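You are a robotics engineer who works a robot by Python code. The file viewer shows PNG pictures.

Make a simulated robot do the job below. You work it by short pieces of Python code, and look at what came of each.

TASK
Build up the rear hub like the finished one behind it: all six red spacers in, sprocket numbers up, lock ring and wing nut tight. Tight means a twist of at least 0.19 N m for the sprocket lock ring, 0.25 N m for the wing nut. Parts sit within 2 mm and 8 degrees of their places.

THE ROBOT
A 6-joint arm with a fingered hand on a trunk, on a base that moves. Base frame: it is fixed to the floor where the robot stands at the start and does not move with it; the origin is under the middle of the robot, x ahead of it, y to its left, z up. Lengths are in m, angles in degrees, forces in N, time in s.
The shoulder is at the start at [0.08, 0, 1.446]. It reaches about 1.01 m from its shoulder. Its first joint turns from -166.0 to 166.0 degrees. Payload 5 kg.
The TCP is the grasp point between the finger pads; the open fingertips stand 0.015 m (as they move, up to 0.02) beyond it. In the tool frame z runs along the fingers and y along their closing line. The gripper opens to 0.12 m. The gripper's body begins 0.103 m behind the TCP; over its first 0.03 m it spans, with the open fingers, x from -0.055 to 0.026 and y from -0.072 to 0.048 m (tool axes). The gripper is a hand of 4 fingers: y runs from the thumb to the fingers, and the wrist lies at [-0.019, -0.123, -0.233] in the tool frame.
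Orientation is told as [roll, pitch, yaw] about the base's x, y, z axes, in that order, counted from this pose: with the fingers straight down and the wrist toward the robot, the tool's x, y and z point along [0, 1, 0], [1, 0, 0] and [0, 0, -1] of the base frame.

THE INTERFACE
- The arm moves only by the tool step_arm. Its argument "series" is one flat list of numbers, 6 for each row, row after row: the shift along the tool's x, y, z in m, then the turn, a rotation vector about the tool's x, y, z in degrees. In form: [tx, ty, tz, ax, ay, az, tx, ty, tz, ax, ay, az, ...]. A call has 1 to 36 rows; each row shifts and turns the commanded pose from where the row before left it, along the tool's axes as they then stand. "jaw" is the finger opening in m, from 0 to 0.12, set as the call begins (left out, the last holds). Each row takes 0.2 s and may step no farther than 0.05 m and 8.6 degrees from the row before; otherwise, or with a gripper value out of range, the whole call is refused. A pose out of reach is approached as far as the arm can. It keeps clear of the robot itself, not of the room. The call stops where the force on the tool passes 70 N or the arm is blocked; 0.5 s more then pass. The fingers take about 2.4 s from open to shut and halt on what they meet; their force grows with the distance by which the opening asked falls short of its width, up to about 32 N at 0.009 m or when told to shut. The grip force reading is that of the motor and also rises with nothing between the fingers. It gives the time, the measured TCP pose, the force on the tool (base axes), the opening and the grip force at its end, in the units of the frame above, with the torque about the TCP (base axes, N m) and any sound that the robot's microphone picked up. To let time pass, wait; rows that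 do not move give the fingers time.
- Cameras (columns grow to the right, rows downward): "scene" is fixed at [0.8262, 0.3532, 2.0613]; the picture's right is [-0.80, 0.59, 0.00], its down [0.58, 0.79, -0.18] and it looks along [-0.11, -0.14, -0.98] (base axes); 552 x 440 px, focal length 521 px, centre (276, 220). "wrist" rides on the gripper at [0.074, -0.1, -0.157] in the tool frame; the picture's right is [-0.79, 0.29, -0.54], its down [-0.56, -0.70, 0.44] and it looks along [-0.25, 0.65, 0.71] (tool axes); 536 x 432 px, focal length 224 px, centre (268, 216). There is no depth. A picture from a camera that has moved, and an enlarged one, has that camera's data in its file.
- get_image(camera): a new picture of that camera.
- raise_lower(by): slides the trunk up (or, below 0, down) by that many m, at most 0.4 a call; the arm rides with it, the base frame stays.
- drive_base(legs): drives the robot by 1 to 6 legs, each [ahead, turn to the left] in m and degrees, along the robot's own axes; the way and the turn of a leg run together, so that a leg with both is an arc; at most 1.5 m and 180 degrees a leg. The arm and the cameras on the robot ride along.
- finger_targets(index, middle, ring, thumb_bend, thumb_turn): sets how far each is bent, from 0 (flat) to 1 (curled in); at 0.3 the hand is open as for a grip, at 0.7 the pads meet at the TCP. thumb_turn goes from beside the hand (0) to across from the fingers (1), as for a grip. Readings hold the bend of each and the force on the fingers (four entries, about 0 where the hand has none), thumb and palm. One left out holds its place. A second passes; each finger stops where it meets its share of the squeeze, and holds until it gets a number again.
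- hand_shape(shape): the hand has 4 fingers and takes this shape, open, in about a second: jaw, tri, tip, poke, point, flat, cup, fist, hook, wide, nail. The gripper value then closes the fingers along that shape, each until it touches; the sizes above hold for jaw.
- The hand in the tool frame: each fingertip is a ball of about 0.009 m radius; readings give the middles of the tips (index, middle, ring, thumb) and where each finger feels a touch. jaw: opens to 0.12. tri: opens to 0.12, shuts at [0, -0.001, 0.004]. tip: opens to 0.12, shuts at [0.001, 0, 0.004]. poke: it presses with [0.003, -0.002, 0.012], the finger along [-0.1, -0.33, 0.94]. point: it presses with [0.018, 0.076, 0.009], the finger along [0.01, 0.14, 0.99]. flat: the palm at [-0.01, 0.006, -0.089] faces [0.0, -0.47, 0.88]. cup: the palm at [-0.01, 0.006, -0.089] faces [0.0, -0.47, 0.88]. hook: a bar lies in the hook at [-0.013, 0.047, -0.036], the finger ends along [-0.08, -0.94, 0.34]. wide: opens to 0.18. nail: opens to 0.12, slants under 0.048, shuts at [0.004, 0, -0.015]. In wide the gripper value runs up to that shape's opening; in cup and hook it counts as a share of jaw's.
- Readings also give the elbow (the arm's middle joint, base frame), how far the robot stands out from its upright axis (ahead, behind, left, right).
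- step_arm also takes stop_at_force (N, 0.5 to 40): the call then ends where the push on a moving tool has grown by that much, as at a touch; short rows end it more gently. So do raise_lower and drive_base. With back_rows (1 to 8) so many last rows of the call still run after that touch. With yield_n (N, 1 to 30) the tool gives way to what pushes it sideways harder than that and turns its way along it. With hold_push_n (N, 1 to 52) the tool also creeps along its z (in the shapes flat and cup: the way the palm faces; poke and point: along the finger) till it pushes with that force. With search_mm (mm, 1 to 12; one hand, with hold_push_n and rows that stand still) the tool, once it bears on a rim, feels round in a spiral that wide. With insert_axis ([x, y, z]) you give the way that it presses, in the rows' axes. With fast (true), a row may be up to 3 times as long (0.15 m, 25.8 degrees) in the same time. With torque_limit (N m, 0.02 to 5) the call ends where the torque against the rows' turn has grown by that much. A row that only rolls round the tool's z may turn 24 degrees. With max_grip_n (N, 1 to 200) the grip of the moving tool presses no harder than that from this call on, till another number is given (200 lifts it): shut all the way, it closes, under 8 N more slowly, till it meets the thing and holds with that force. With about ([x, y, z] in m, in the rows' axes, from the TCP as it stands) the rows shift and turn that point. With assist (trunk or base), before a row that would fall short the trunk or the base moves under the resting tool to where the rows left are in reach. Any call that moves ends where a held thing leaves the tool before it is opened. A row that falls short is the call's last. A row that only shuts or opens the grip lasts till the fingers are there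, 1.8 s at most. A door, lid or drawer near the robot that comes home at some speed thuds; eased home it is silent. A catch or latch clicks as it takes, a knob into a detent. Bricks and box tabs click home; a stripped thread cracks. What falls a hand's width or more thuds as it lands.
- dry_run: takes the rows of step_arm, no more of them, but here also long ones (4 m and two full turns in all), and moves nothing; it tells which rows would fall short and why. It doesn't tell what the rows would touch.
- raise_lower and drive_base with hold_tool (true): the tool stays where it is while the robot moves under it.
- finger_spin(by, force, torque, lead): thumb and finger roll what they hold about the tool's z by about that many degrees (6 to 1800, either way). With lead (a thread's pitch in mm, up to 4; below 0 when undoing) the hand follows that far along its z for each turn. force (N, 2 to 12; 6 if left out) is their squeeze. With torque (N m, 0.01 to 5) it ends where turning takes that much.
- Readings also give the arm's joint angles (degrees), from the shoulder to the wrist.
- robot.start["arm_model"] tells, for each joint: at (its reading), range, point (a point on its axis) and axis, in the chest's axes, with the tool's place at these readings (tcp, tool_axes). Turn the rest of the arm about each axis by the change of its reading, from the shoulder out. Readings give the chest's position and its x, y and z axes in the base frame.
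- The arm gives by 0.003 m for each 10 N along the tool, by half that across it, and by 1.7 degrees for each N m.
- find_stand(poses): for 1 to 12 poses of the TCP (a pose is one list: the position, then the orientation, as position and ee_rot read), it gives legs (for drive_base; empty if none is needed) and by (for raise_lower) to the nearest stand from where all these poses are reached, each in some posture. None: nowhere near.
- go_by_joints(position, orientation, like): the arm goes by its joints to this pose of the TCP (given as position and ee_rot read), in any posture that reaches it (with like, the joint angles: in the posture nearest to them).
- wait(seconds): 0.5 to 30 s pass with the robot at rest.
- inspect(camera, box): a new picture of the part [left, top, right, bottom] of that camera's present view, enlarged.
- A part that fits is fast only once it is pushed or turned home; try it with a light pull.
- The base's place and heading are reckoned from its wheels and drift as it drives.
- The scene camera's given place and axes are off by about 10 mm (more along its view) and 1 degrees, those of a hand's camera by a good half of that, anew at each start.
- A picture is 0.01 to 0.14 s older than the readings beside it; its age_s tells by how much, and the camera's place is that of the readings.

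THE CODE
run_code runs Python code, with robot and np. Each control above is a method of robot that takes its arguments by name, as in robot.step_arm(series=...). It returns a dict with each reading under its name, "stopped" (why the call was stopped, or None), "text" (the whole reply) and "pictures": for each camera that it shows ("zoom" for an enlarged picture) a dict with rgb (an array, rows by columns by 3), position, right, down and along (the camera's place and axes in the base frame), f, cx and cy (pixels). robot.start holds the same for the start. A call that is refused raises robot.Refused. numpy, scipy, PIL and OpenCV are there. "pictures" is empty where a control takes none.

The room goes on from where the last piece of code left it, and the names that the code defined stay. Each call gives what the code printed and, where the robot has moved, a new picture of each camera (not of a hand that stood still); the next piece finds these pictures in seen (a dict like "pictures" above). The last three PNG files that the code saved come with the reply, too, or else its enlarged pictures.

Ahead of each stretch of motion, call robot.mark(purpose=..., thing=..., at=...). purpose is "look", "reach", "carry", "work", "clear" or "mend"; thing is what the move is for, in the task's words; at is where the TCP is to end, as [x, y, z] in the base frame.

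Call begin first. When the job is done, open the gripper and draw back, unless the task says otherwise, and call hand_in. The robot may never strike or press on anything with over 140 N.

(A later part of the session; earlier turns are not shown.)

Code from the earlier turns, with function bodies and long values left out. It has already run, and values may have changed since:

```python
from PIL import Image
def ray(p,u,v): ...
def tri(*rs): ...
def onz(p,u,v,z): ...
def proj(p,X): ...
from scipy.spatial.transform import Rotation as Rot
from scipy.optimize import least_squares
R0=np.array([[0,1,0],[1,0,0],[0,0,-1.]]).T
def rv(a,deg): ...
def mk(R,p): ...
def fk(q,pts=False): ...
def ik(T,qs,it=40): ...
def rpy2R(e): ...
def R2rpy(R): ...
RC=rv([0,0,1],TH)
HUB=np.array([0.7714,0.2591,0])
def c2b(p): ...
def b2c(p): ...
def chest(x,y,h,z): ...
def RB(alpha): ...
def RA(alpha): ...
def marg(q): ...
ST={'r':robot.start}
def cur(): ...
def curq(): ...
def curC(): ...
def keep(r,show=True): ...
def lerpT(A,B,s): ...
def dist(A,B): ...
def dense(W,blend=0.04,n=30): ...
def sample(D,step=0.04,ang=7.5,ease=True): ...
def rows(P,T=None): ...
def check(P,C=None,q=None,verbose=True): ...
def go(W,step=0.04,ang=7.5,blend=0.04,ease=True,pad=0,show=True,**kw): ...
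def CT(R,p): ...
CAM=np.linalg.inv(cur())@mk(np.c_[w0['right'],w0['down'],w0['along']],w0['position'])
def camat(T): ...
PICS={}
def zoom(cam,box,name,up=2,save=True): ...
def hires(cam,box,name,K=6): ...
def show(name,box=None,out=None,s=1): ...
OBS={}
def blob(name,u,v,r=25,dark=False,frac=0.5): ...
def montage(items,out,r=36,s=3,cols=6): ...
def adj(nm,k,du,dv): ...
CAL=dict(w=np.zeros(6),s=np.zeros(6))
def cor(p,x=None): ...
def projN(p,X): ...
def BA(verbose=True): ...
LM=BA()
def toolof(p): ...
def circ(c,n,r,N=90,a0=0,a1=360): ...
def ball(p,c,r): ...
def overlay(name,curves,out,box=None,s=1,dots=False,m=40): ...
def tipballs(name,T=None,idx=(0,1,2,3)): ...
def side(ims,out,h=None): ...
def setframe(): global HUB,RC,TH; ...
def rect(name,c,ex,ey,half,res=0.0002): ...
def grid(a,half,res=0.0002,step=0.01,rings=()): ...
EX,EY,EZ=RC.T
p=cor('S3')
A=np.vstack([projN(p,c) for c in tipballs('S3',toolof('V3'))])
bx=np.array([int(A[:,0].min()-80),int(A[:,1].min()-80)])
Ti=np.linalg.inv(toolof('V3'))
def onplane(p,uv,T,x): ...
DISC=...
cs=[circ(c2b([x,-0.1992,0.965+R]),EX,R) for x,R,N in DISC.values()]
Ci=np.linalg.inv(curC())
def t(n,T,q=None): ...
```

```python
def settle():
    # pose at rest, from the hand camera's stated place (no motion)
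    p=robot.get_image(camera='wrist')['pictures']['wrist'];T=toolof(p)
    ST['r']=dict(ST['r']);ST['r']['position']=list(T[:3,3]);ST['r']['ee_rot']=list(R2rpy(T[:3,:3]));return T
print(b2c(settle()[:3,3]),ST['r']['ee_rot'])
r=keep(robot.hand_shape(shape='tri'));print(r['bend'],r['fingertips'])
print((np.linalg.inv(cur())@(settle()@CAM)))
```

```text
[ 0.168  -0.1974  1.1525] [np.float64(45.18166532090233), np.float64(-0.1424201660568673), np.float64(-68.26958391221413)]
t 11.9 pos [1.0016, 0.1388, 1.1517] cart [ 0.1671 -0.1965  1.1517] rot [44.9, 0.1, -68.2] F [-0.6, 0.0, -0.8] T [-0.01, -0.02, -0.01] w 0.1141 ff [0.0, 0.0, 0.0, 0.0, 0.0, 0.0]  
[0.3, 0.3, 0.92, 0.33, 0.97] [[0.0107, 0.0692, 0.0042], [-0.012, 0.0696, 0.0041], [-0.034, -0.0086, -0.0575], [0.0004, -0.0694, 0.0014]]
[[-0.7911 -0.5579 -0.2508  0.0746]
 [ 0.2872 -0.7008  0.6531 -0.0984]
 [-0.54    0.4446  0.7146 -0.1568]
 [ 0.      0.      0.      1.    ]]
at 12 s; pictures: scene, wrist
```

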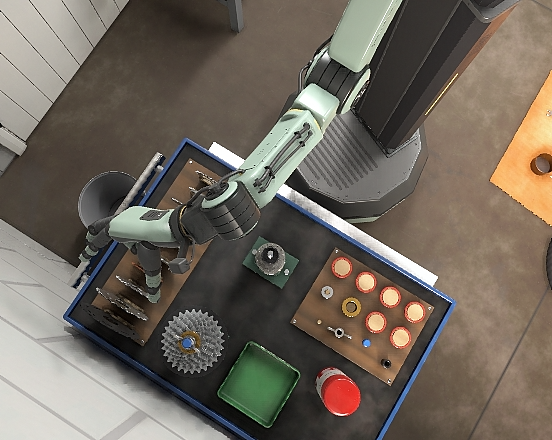

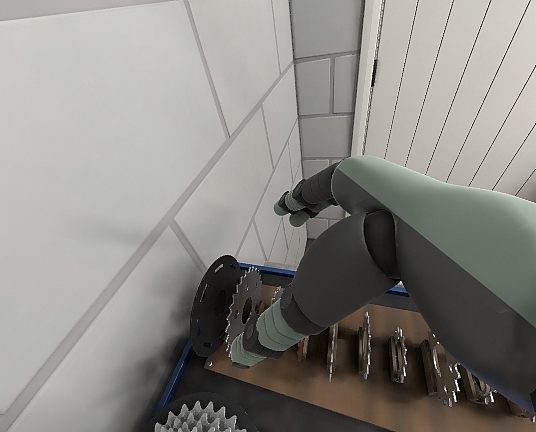

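```python
Tg=CT(R0,[0.2655,-0.1992,1.0915])
robot.mark(purpose='reach',thing='spoke guard disc',at=[float(x) for x in Tg[:3,3]])
Ta=lerpT(cur(),Tg,0.75);Ta[:3,3]=c2b([0.225,-0.2,1.15])
r=go([Ta,CT(R0,[0.2655,-0.1992,1.122])],jaw=0.028,ang=7)
print(r['fingertips'])
hires('wrist',[130,160,400,400],'V4');hires('scene',[70,250,190,350],'S4')
cs=[circ(c2b([x,-0.1992,0.965+R]),EX,R) for x,R,N in list(DISC.values())[:2]]
overlay('V4',cs+tipballs('V4',idx=(0,1,3)),'a',s='fit');overlay('S4',cs+tipballs('S4',toolof('V4'),idx=(0,1,3)),'b',s=1.5);
```

```text
t 15.9 pos [1.0936, 0.1716, 1.1224] cart [ 0.2646 -0.2026  1.1224] rot [-0.1, -0.3, 23.2] F [0.2, 0.1, -0.2] T [0.0, 0.0, -0.02] w 0.027 ff [0.0, 0.0, 0.1, 0.0, 0.0, 0.1]  
[[0.0119, 0.0226, 0.0056], [-0.0116, 0.023, 0.0054], [-0.0323, -0.0081, -0.0652], [0.0003, -0.0239, 0.0028]]
at 16 s; pictures: scene, wrist, a.png, b.png
```

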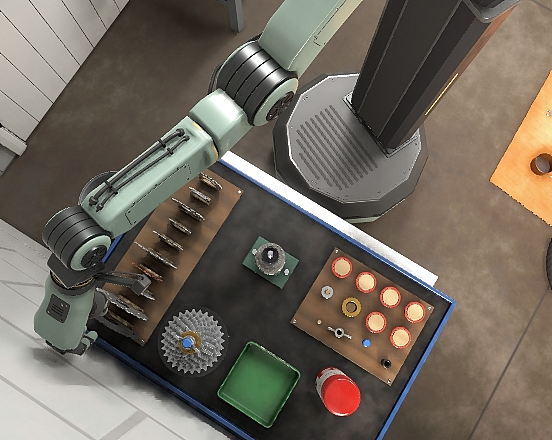

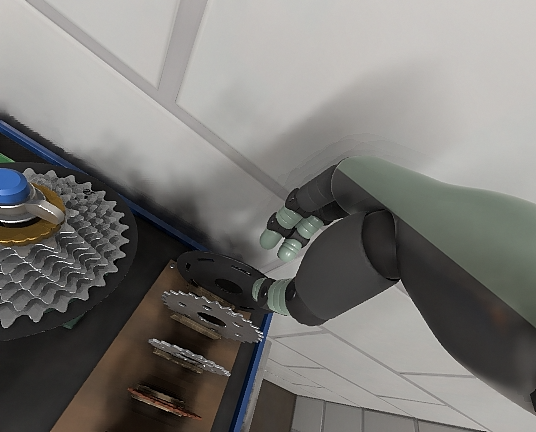

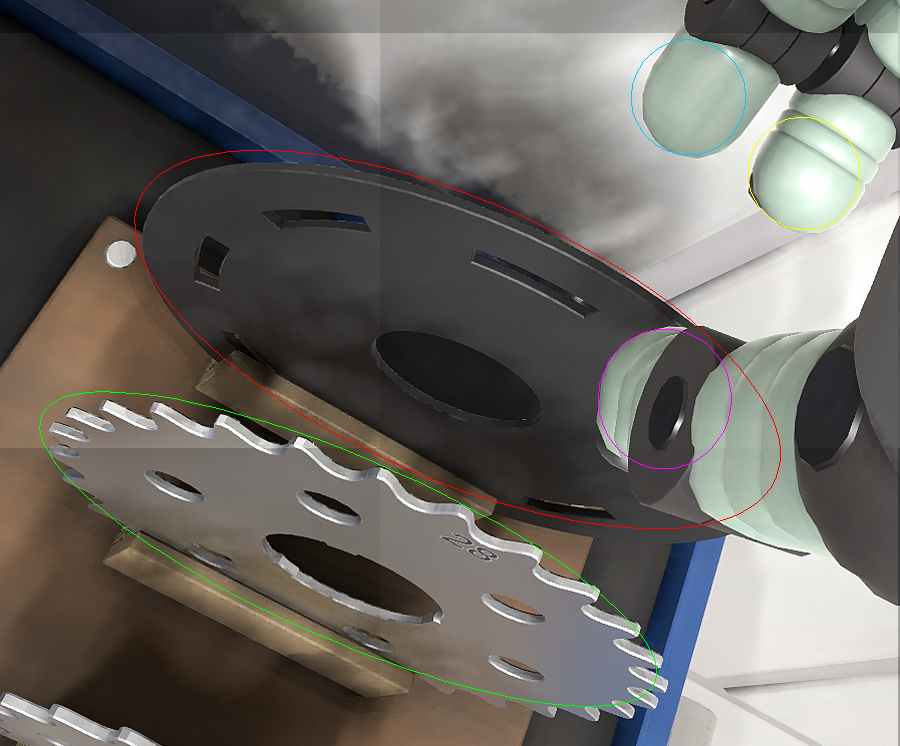

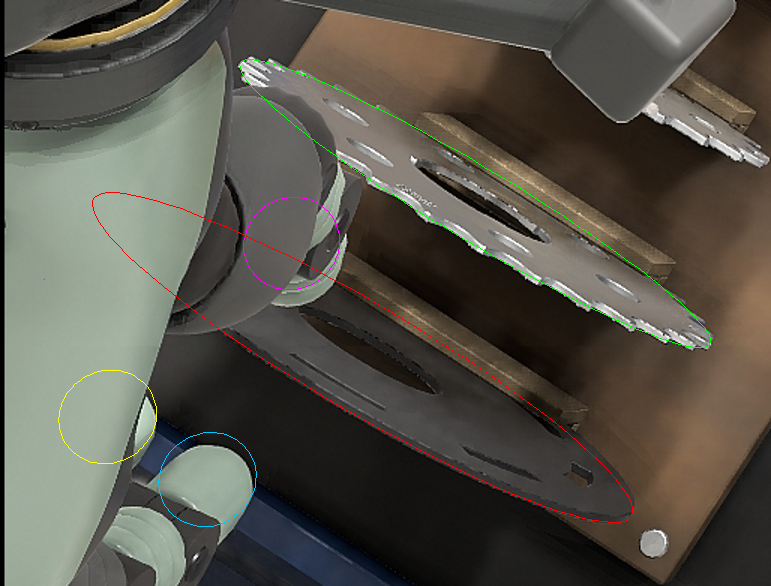

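```python
hires('scene',[30,275,100,345],'S4h');hires('wrist',[0,150,140,345],'V4m')
show('S4h',None,'a',2);show('V4',(0,400,1000,1440),'b',1.3);show('V4m',(0,0,600,600),'c',1.5)
```

```text
at 16 s; pictures: a.png, b.png, c.png
```

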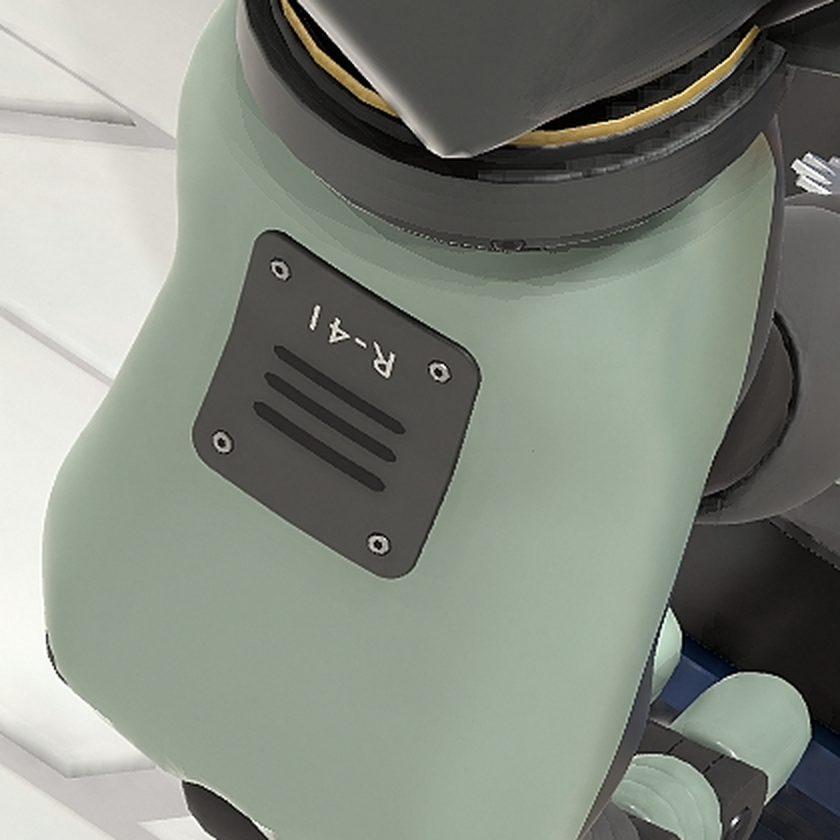

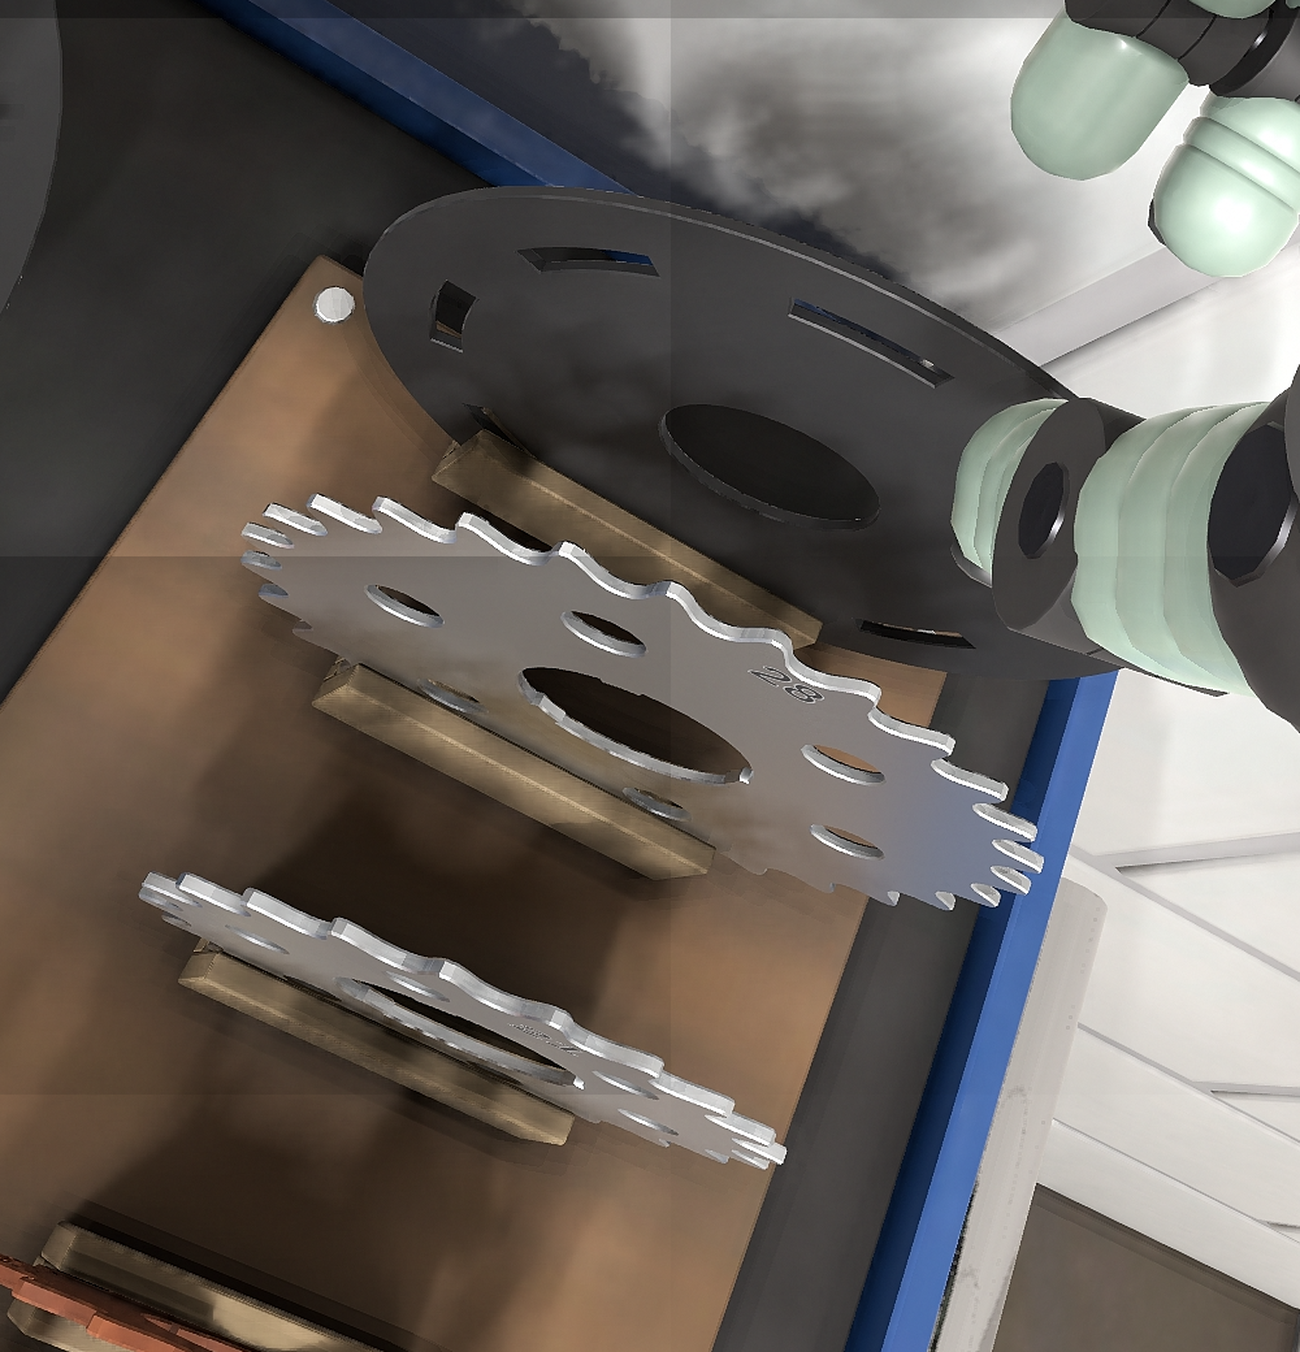

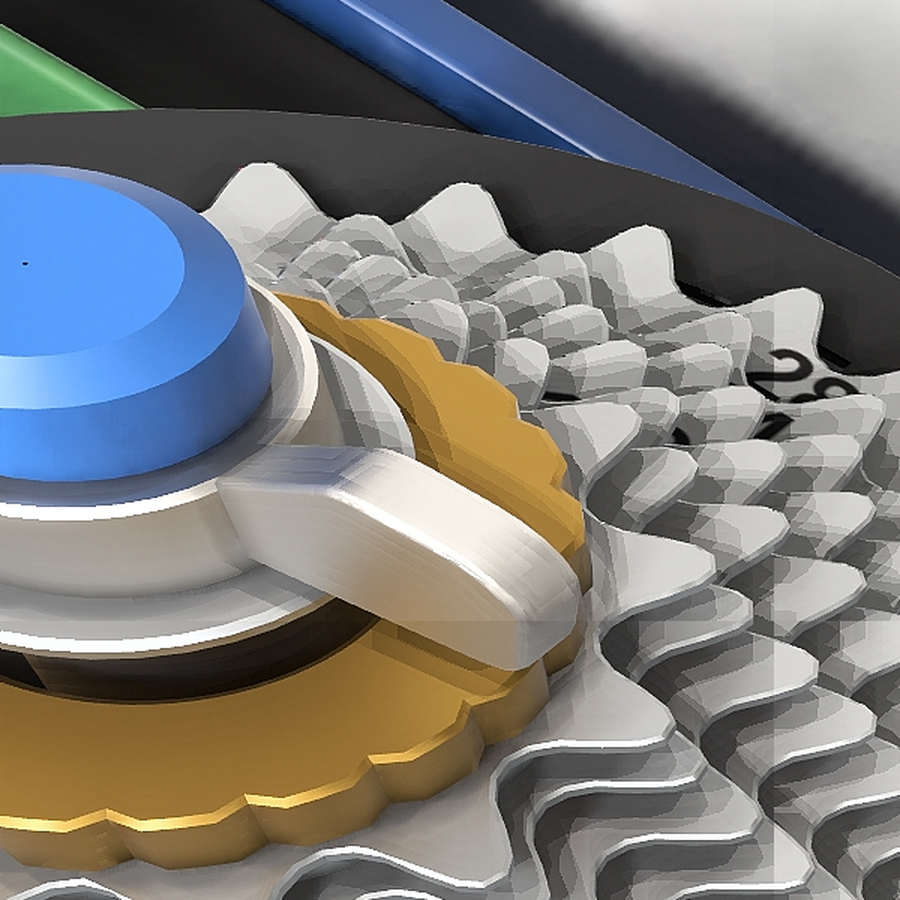

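```python
for k,(u,v) in dict(rfl=(334,304),h28a=(604,634),h28b=(405,606),h28c=(843,764)).items(): OBS['V4',k]=(u/1.3,v/1.3+400)
OBS['V4m','cap']=(25/1.5,263/1.5)
STN={'V1':'V1','V2':'V2','V3':'V3','V4':'V4','V4m':'V4','S3':'V3','S4h':'V4','S4':'V4'}
TOBS={}
for k,uv in dict(p1=(280,269),p2=(439,372),p3=(378,544),p4=(222,442)).items(): TOBS['S4h',k]=np.array(uv)/2
for k,uv in dict(p1=(975,47),p2=(897,107),p3=(754,104),p4=(832,45)).items(): TOBS['S3',k]=np.array(uv)/1.5+bx
for k,w,s in [('thIP',(1512,1290),(866,765)),('thMCP',(1744,1060),(826,600)),('iDIP',(1730,372),(215,402)),('iPIP',(1810,326),(291,351))]:
    TOBS['V3',k]=np.array(w,float);TOBS['S3',k]=np.array(s)/1.5+bx
# fingertip middles as seen (offset from the present overlay, px)
FOBS=[]
for nm,i,d in [('V1',0,(1,4)),('V1',3,(0,3)),('V3',0,(1,4)),('V3',3,(3,2)),('V4',0,(9,1)),('V4',1,(3,1)),('V4',3,(-2,0))]:
    T=toolof(nm);t=PICS[nm]['tips'][i];FOBS.append((nm,t,projN(cor(nm),T[:3,:3]@t+T[:3,3])[0]+d))
def ex(x): return mk(Rot.from_rotvec(x[3:6]).as_matrix(),x[:3])
def camT(p,C):
    q=dict(p);q.update(position=C[:3,3],right=C[:3,0],down=C[:3,1],along=C[:3,2]);return q
def hom(T,X): return np.asarray(X)@T[:3,:3].T+T[:3,3]
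TP0=dict(p1=[-0.025,-0.02,-0.15],p2=[0,-0.02,-0.15],p3=[0,0,-0.13],p4=[-0.025,0,-0.13],thIP=[0.006,-0.068,-0.019],thMCP=[0.005,-0.049,-0.049],iDIP=[0.017,0.073,-0.014],iPIP=[0.02,0.06,-0.041])
def BA(verbose=True,sp=0.0007,sr=0.0027):
    keys=sorted({k for _,k in OBS if sum(1 for _,k2 in OBS if k2==k)>1 or k in('b1','b2','b3','mL')})
    def init(k):
        if k in LM: return LM[k]
        return tri(*[ray(cor(nm),*uv) for (nm,k2),uv in OBS.items() if k2==k])[0]
    X0=np.array([init(k) for k in keys]);tk=sorted({k for _,k in TOBS})
    used={n for n,_ in OBS}|{n for n,_ in TOBS}|{n for n,_,_ in FOBS}
    views=sorted({STN[n] for n in used if n in STN});TM={v:toolof(v) for v in views};nv=6*len(views)
    def f(x,det=False):
        w,s=x[:6],x[6:12];V=x[12:12+nv].reshape(-1,6);Y=x[12+nv:].reshape(-1,3);X=dict(zip(keys,Y));TP=dict(zip(tk,Y[len(keys):]))
        TT={v:TM[v]@ex(V[i]) for i,v in enumerate(views)};CW=CAM@ex(w)
        cams={n:(camT(PICS[n],TT[STN[n]]@CW) if PICS[n]['cam']=='wrist' else cor(n,s)) for n in used}
        res=[];lab=[]
        for (nm,k),uv in OBS.items():
            if k in keys: res.append(projN(cams[nm],X[k])[0]-uv);lab.append((nm,k))
        for (nm,k),uv in TOBS.items(): res.append((projN(cams[nm],hom(TT[STN[nm]],TP[k]))[0]-uv)/(1 if k[0]=='p' else 2));lab.append((nm,k))
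        for nm,t,uv in FOBS: res.append((projN(cams[nm],hom(TT[STN[nm]],t))[0]-uv)/8);lab.append((nm,'tip'))
        if det: return lab,np.array(res),TT,TP
        c=[X[k][2]-X['rfl'][2] for k in('rnl','rnr','b1','b2','b3','b4')]+[X[k][2]-X['hL'][2] for k in('hR','mL','mR')]
        c+=list(X['axle'][:2]-(X['hL']+X['hR'])[:2]/2)+list(X['cap'][:2]-(X['mL']+X['mR'])[:2]/2)
        c+=[np.linalg.norm(X['hL']-X['hR'])*0]
        return np.r_[np.ravel(res),np.array(c)/0.0002,w[:3]/0.004,w[3:]/0.008,s[:3]/0.012,s[3:]/0.018,(V[:,:3]/sp).ravel(),(V[:,3:]/sr).ravel()]
    o=least_squares(f,np.r_[CAL['w'],CAL['s'],np.zeros(nv),X0.ravel(),np.ravel([TP0[k] for k in tk])],x_scale=0.001,loss='soft_l1',f_scale=2)
    CAL['w'],CAL['s']=o.x[:6],o.x[6:12];sd=np.sqrt(np.diag(np.linalg.inv(o.jac.T@o.jac)))
    L=dict(zip(keys,o.x[12+nv:].reshape(-1,3)));lab,res,TT,TP=f(o.x,True);TP0.update(TP);CAL['TT']=TT
    print('w',CAL['w'],'+-',sd[:6]);print('s',CAL['s'],'+-',sd[6:12]);print('rms',np.sqrt((res**2).mean()),[(l,e.round(1).tolist()) for l,e in zip(lab,res) if np.abs(e).max()>2.2])
    for i,v in enumerate(views): x=o.x[12+6*i:18+6*i];print(v,'dp mm',(RC.T@TM[v][:3,:3]@x[:3]*1000).round(1),'dr',np.degrees(RC.T@TM[v][:3,:3]@x[3:]).round(2))
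    if verbose:
        for i,k in enumerate(keys): print(k,b2c(L[k]),sd[12+nv+3*i:][:3])
    return L
LM=BA()
```

```text
w [-0.0038 -0.0009 -0.0022  0.0002  0.0012 -0.0075] +- [0.0006 0.0007 0.0013 0.0018 0.0022 0.0021]
s [-0.0092 -0.0062  0.0021 -0.0016  0.0045 -0.0199] +- [0.0021 0.0018 0.0028 0.0016 0.0018 0.0024]
rms 0.46035956022377506 []
V1 dp mm [ 0.6  0.1 -0.8] dr [ 0.12 -0.   -0.01]
V2 dp mm [-0.7 -0.2  0.2] dr [-0.18  0.03 -0.08]
V3 dp mm [-0.  -0.7  0.1] dr [-0.03  0.    0.04]
V4 dp mm [0.2 0.9 0.4] dr [ 0.01  0.05 -0.04]
axle [0.0006 0.0005 1.1369] [0.001  0.0007 0.001 ]
b1 [-0.0917  0.108   0.9666] [0.0012 0.001  0.0011]
b2 [-0.0902  0.3334  0.9666] [0.0016 0.0015 0.0011]
b3 [0.0805 0.3324 0.9666] [0.0015 0.0015 0.0011]
b4 [0.0789 0.1072 0.9667] [0.0011 0.0009 0.0011]
cap [ 0.2099 -0.0401  1.1391] [0.0009 0.0007 0.0011]
h24a [ 0.1133 -0.1841  1.0432] [0.0018 0.0006 0.0015]
h24b [ 0.1122 -0.167   1.0162] [0.0018 0.0006 0.0016]
h24c [ 0.1133 -0.2162  1.043 ] [0.0019 0.0007 0.0015]
h28a [ 0.2261 -0.182   1.0554] [0.0009 0.0006 0.0011]
h28b [ 0.2264 -0.1641  1.0242] [0.0009 0.0007 0.0011]
h28c [ 0.226  -0.2181  1.0554] [0.0009 0.0007 0.0011]
hL [0.0008 0.0406 0.9697] [0.001  0.0008 0.0011]
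hR [ 0.0002 -0.0393  0.9696] [0.0009 0.0007 0.0011]
mL [ 0.2101 -0.0005  0.9697] [0.001  0.0008 0.0011]
mR [ 0.2097 -0.0804  0.9697] [0.001  0.0007 0.0011]
peg [0.0532 0.1512 0.9715] [0.0012 0.001  0.0012]
rfl [ 0.2768 -0.1374  0.9666] [0.001  0.0007 0.0011]
rnl [-0.0938 -0.1354  0.9666] [0.001  0.0007 0.0011]
rnr [-0.0941 -0.261   0.9666] [0.001  0.0009 0.0011]
wpeg [-0.0067  0.1337  0.9803] [0.0012 0.001  0.0011]
at 16 s; pictures: none, as the robot has not moved
```

```python
setframe();EX,EY,EZ=RC.T
T=CAL['TT']['V4'];ST['r']=dict(ST['r'],position=list(T[:3,3]),ee_rot=list(R2rpy(T[:3,:3])));print(b2c(T[:3,3]))
Tg=CT(R0,[0.2657,-0.1992,1.092])
go(Tg,step=0.015,stop_at_force=6)
r=keep(robot.step_arm(series=[0]*6,jaw=0.0));print(r['text'])
```

```text
TH 22.93382335604977 [0.7709 0.2541 0.    ]
[ 0.2648 -0.201   1.1221]
t 17.5 pos [1.0942, 0.1766, 1.0909] cart [ 0.2675 -0.1973  1.0909] rot [-0.1, -0.3, 23.2] F [0.1, -0.2, 0.1] T [0.0, 0.0, -0.01] w 0.027 ff [0.1, 0.1, 0.0, 0.0, 0.0, 0.1]  
t 19.0 pos [1.0942, 0.1769, 1.0906] cart [ 0.2677 -0.1971  1.0906] rot [0.3, 0.0, 23.0] F [-0.1, -0.4, 0.1] T [0.01, 0.01, -0.02] w 0.0 ff [12.1, 9.6, 0.1, 0.0, 21.6, 0.0]  
clock: 19.0
position: [1.0942, 0.1769, 1.0906]
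ee_rot: [0.3, 0.0, 23.0]
ft_force: [-0.1, -0.4, 0.1]
mean force: [-0.01, 0.03, 0.02]
ft_torque: [0.01, 0.01, -0.02]
width: 0.0
gripper_force: 32.1
shape: tri
bend: [0.7, 0.71, 0.97, 0.69, 1.0]
finger forces: [12.1, 9.6, 0.1, 0.0, 21.6, 0.0]
fingertips: [[0.0112, 0.0065, 0.0052], [-0.011, 0.0056, 0.0029], [-0.0323, -0.0075, -0.0683], [0.0004, -0.0086, 0.0032]]
touch: [[0.0118, -0.0002, 0.0046], [-0.0108, 0.0003, 0.0029], -, [0.0, -0.0017, 0.0029]]
joint angles: [-9.1, 54.8, 0.0, 40.3, 10.1, -59.3, -16.4]
elbow: [0.6499, 0.0537, 1.3305]
joints allow a turn about the tool's z of: [50.0, -20.0]
trunk travel left (down, up): [-0.815, 0.025]
robot x, y, heading: [0.2238, 0.0005, -0.1]
stands out: [0.934, 0.296, 0.338, 0.338]
chest position: [0.2219, -0.0007, 1.5356]
chest axes: [[1.0, -0.0029, -0.0002], [0.0029, 1.0, -0.0001], [0.0002, 0.0001, 1.0]]
at 19 s; pictures: scene, wrist
```

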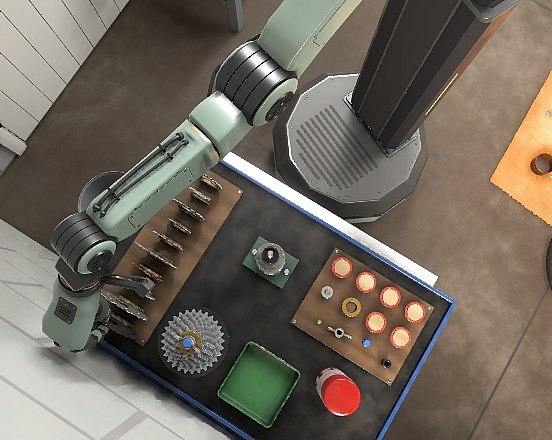

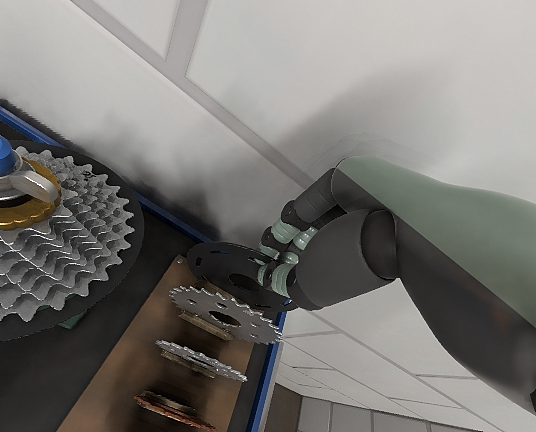

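```python
ST['cmd']=cur()
def send(P,show=True,**kw):
    ser=rows(P,ST['cmd'])
    while len(ser)>216:
        r=keep(robot.step_arm(series=ser[:216],**kw),False);ser=ser[216:]
        if r['stopped']: keep(r);ST['cmd']=cur();return r
    r=keep(robot.step_arm(series=ser,**kw),show)
    if r['stopped'] or 'hold_push_n' in kw or 'yield_n' in kw: ST['cmd']=cur()
    else:
        ST['cmd']=P[-1]
        if show: print('   err mm',(RC.T@(cur()[:3,3]-P[-1][:3,3])*1000).round(1),'deg',np.degrees(RC.T@Rot.from_matrix(cur()[:3,:3]@P[-1][:3,:3].T).as_rotvec()).round(2))
    return r
def plan(W,step=0.04,ang=7.5,blend=0.04,ease=True,start=None):
    if isinstance(W,np.ndarray): W=[W]
    return sample(dense([ST['cmd'] if start is None else start]+W,blend),step,ang,ease)
def go(W,step=0.04,ang=7.5,blend=0.04,ease=True,pad=0,show=True,**kw):
    P=plan(W,step,ang,blend,ease);m,e=check(P,verbose=False)
    assert m>1 and e<1e-3,('unreachable',m,e)
    return send(P+[P[-1]]*pad,show,**kw)
def jway(A,B,n=4,qA=None,qB=None):
    C=curC();Ci=np.linalg.inv(C);qA,e=ik(Ci@A,curq() if qA is None else qA)
    qB,e2=ik(Ci@B,qA if qB is None else qB);assert e<1e-3 and e2<1e-3
    return [C@fk(qA+(qB-qA)*s) for s in np.linspace(0,1,n+1)[1:-1]]
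can=b2c(onz(cor('S1'),1140/.7,1025/.7,1.10));print('can',can)
INRACK=set(DISC)-{'guard'}
STACK=[]   # (radius, z) of discs on the hub
def cyl(X,c,r,z0,z1):
    a=np.hypot(X[:,0]-c[0],X[:,1]-c[1])-r;b=np.maximum(z0-X[:,2],X[:,2]-z1)
    return np.where((a>0)&(b>0),np.hypot(a,b),np.maximum(a,b))
def obst(X,skip=()):
    D={'table':np.where((X[:,0]>-0.17)&(X[:,1]>-0.31)&(X[:,1]<0.39),X[:,2]-0.966,1),'wall':0.343-X[:,0],
       'model':np.min([cyl(X,(0.21,-0.04),r,z0,z1) for r,z0,z1 in((0.066,1.06,1.067),(0.05,1.06,1.075),(0.04,1.06,1.087),(0.03,1.06,1.143),(0.03,0.96,1.06))],axis=0),
       'axle':cyl(X,(0,0),0.005,1.09,1.137),'body':np.minimum(cyl(X,(0,0),0.0172,1.06,1.097),cyl(X,(0,0),0.029,0.96,1.061)),
       'can':cyl(X,(0.17,0.27),0.04,0.96,1.13),'tray':cyl(X,(0.2,0.12),0.075,0.96,0.99)}
    for i,(r,z) in enumerate(STACK): D['st%d'%i]=cyl(X,(0,0),r,z-0.001,z+0.001)
    for k in INRACK:
        x,R,_=DISC[k];a=np.hypot(X[:,1]+0.1992,X[:,2]-0.9655-R)-R;b=np.abs(X[:,0]-x)-0.001
        D['rack%s'%k]=np.where(a>0,np.hypot(a,b),b)
    return {k:v for k,v in D.items() if k not in skip}
def seg(a,b,ra,rb,n=6): return [np.r_[np.array(a)*(1-s)+np.array(b)*s,ra*(1-s)+rb*s] for s in np.linspace(0,1,n)]
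def handS(tips):
    t=np.array(tips);S=[]
    for i,m in enumerate(([0.012,0.04,-0.085],[-0.014,0.042,-0.087],[-0.04,0.037,-0.085])):
        m=np.array(m);L=np.linalg.norm(t[i]-m);Lf=(0.094,0.104,0.094)[i];h=np.sqrt(max(0,Lf**2-L**2))/2
        d=(t[i]-m)/L;k=(t[i]+m)/2+h*np.array([0,d[2],-d[1]])
        S+=seg(t[i],k,0.009,0.0105,8)+seg(k,m,0.0105,0.012)
    b=np.array([-0.005,-0.03,-0.099]);k=t[3]*0.5+b*0.5+[0,0.004,0]
    S+=seg(t[3],k,0.009,0.013,8)+seg(t[3]*0.3+b*0.7,b,0.021,0.022,3)
    for x in(-0.038,-0.015,0.006): S+=seg([x,0.025,-0.095],[x,-0.05,-0.145],0.022,0.025)
    S+=seg([-0.019,-0.06,-0.15],[-0.019,-0.123,-0.233],0.04,0.055,4)+[np.r_[0.078,-0.106,-0.165,0.024]]
    return np.array(S)
def clear(P,tips=None,held=None,skip=(),q=None,top=3):
    S=handS(ST['r']['fingertips'] if tips is None else tips);C=curC();Ci=np.linalg.inv(C);q=curq() if q is None else q;best={}
    for j,T in enumerate(P):
        q,e=ik(Ci@T,q);_,JPs,_=fk(q,True);A=np.array(seg(hom(C,JPs[2]),hom(C,JPs[4]),0.06,0.055))
        for nm,X,r in [('hand',hom(T,S[:,:3]),S[:,3]),('arm',A[:,:3],A[:,3])]+([('held',hom(T,held),0.001)] if held is not None else []):
            for k,v in obst((X-HUB)@RC,skip).items():
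                d=(v-r).min()
                if d<best.get((nm,k),(9,))[0]: best[nm,k]=(d,j)
    print('clear:',[(k,round(float(v[0])*1000,1),v[1]) for k,v in sorted(best.items(),key=lambda kv:kv[1][0])[:top]])
    return q
def discpts(c,n,R): return np.vstack([circ(c,n,R,36),circ(c,n,(R+0.0177)/2,24),circ(c,n,0.0177,24)])
cg=hom(np.linalg.inv(cur()),c2b([0.2657,-0.1992,1.0315]));cg[1]=-0.001;print(cg)
held=discpts(cg,[0,1,0],0.066)
def flatR(yaw): return rv([0,0,1],yaw)@rv([0,1,0],90)@R0
def over(R,c,z,dxy=(0,0)): return CT(R,np.array([dxy[0],dxy[1],z])-R@c)
Tup=ST['cmd'].copy();Tup[2,3]+=0.12
Tov=over(flatR(150),cg,1.165)
qs=[-55,0,120,-45,-90,-130]
W=[Tup]+jway(Tup,Tov,4,qB=qs)+[Tov];print([b2c(w[:3,3]) for w in W])
P=plan(W,blend=0.06);check(P);clear(P[1:],held=held,top=5)
```

```text
can [0.1433 0.2374 1.1   ]
[-0.0024 -0.001   0.0591]
[array([ 0.2677, -0.1971,  1.2106]), array([ 0.2132, -0.1055,  1.14  ]), array([ 0.1377, -0.0378,  1.1139]), array([0.047 , 0.0079, 1.1255]), array([-0.0524,  0.0274,  1.164 ])]
rows 25 margin 21 err 0.0 maxdq 6.0 end q [ -60.    2.  122.  -47.  -94. -130.]
clear: [(('hand', 'model'), -17.3, 10), (('hand', 'axle'), -5.4, 19), (('held', 'model'), -2.2, 7), (('held', 'rack28'), -1.8, 4), (('held', 'axle'), 1.4, 19)]
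at 19 s; pictures: none, as the robot has not moved
```

```python
def carry(Tup,Tov,qB,zs,xy=None):
    J=jway(Tup,Tov,len(zs)+1,qB=qB)
    for i,(w,z) in enumerate(zip(J,zs)):
        s=(i+1)/(len(zs)+1);w[:3,3]=Tup[:3,3]*(1-s)+Tov[:3,3]*s if xy is None else c2b([*xy[i],0]);w[2,3]=z
    return [Tup]+J+[Tov]
Tup[2,3]=1.225
W=carry(Tup,Tov,qs,[1.235,1.225,1.20])
P=plan(W,blend=0.05);check(P);clear(P[1:],held=held,top=5)
print(robot.dry_run(series=rows(P,ST['cmd']))['text'])
```

```text
rows 26 margin 13 err 0.0 maxdq 6.3 end q [ -60.    2.  122.  -47.  -94. -130.]
clear: [(('hand', 'wall'), 21.3, 0), (('held', 'rack28'), 21.4, 3), (('hand', 'axle'), 24.7, 20), (('held', 'axle'), 29.7, 23), (('held', 'model'), 42.9, 0)]
every row is in reach
fingertips at the last pose, as now bent (base frame): [[0.716, 0.246, 1.158], [0.716, 0.268, 1.158], [0.649, 0.299, 1.171], [0.715, 0.258, 1.173]]
at 19 s; pictures: scene, wrist
```

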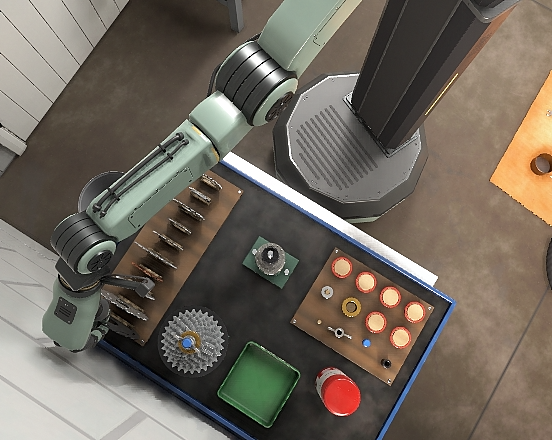

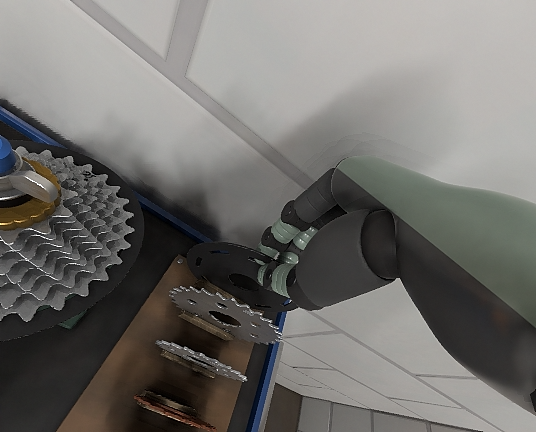

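```python
robot.mark(purpose='carry',thing='spoke guard disc',at=[float(x) for x in over(flatR(150),cg,1.064)[:3,3]])
T=ST['cmd'].copy();T[2,3]+=0.045
r=go(T,step=0.018);print(r['fingertips'],r.get('touch'))
hires('wrist',[160,220,340,340],'V5')
T=toolof('V5');overlay('V5',[hom(T,circ(cg,[0,1,0],0.066)),hom(T,circ(cg,[0,1,0],0.0177))],'a',s=1.5);
```

```text
t 20.5 pos [1.094, 0.1763, 1.1363] cart [ 0.2672 -0.1975  1.1363] rot [0.2, 0.0, 23.0] F [0.2, 0.2, -1.4] T [0.0, 0.0, -0.04] w 0.0 ff [18.0, 10.5, 0.0, 0.0, 28.6, 0.1]  
   err mm [-0.4 -0.5  0.7] deg [-0.1 -0.  -0. ]
[[0.0085, 0.0062, 0.0048], [-0.0158, 0.0043, 0.003], [-0.0345, -0.0048, -0.0785], [0.0007, -0.0094, 0.003]] [[0.0093, 0.0001, 0.0054], [-0.0148, -0.0015, 0.0022], None, [0.0002, -0.003, 0.0031]]
at 21 s; pictures: scene, wrist, a.png
```

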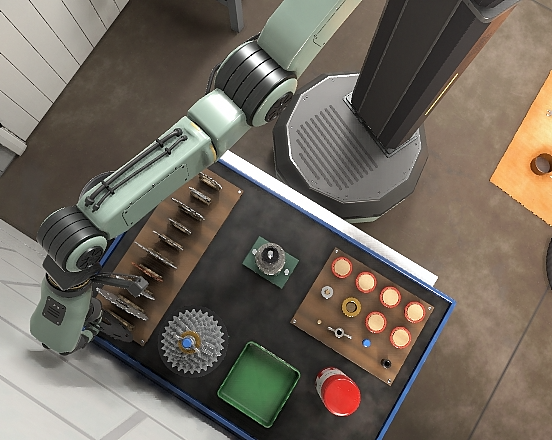

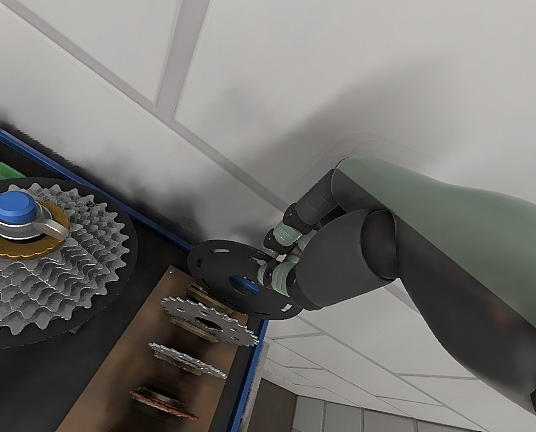

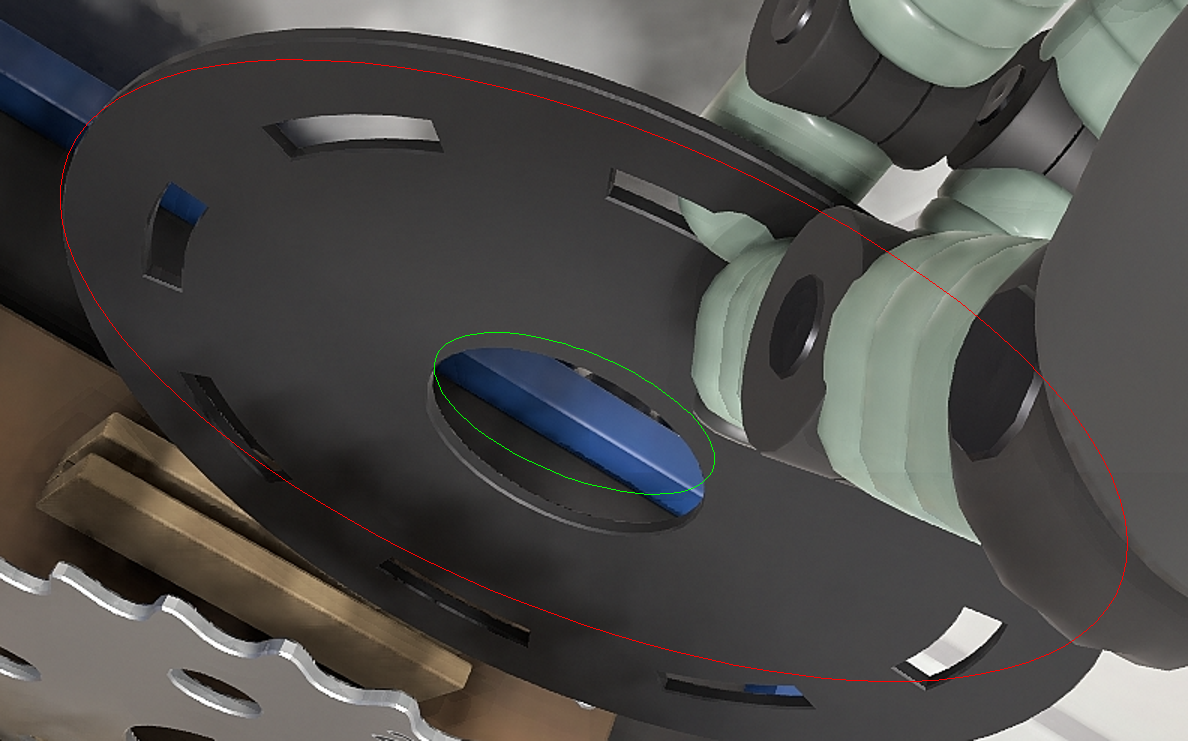

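```python
Tup=ST['cmd'].copy();Tup[2,3]=1.225
W=carry(Tup,Tov,qs,[1.235,1.225,1.20])
P=plan(W,blend=0.05);check(P);clear(P[1:],held=held,top=3)
r=send(P);print(r['fingertips'],r.get('touch'))
def snap(name,c,R,wm=12,sm=8):
    # sharp pictures of a disc of radius R about the base point c, from both cameras
    for cam,pre,m in(('wrist','W',wm),('scene','S',sm)):
        p=dict(robot.get_image(camera=cam)['pictures'][cam]);p['cam']=cam
        U=projN(cor(p),np.vstack([circ(c+dz*EZ,EZ,R) for dz in(-0.012,0.012)]))
        hires(cam,[U[:,0].min()-m,U[:,1].min()-m,U[:,0].max()+m,U[:,1].max()+m],pre+name);STN[pre+name]='W'+name
snap('6',c2b([0,0,1.16]),0.07)
show('W6',None,'a');show('S6',None,'b',1.5)
```

```text
rows 25 margin 13 err 0.0 maxdq 6.2 end q [ -60.    2.  122.  -47.  -94. -130.]
clear: [(('hand', 'wall'), 21.4, 0), (('held', 'rack28'), 21.6, 2), (('hand', 'axle'), 27.0, 19)]
t 26.0 pos [0.7112, 0.2584, 1.1631] cart [-0.0533  0.0272  1.1631] rot [108.6, 89.9, -78.7] F [-0.7, 0.0, -0.1] T [0.01, 0.0, -0.02] w 0.0 ff [5.2, 14.0, 0.0, 0.0, 19.1, 0.1]  
   err mm [-0.9 -0.2 -0.9] deg [-0.1   0.02 -0.23]
[[0.008, -0.0078, -0.0009], [-0.0113, 0.0108, 0.0069], [-0.0345, -0.0048, -0.0785], [-0.0173, -0.0002, -0.0025]] [[0.0029, -0.0111, -0.004], [-0.0136, 0.0091, 0.0038], None, [-0.0114, 0.0034, -0.0008]]
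at 26 s; pictures: scene, wrist, a.png, b.png
```

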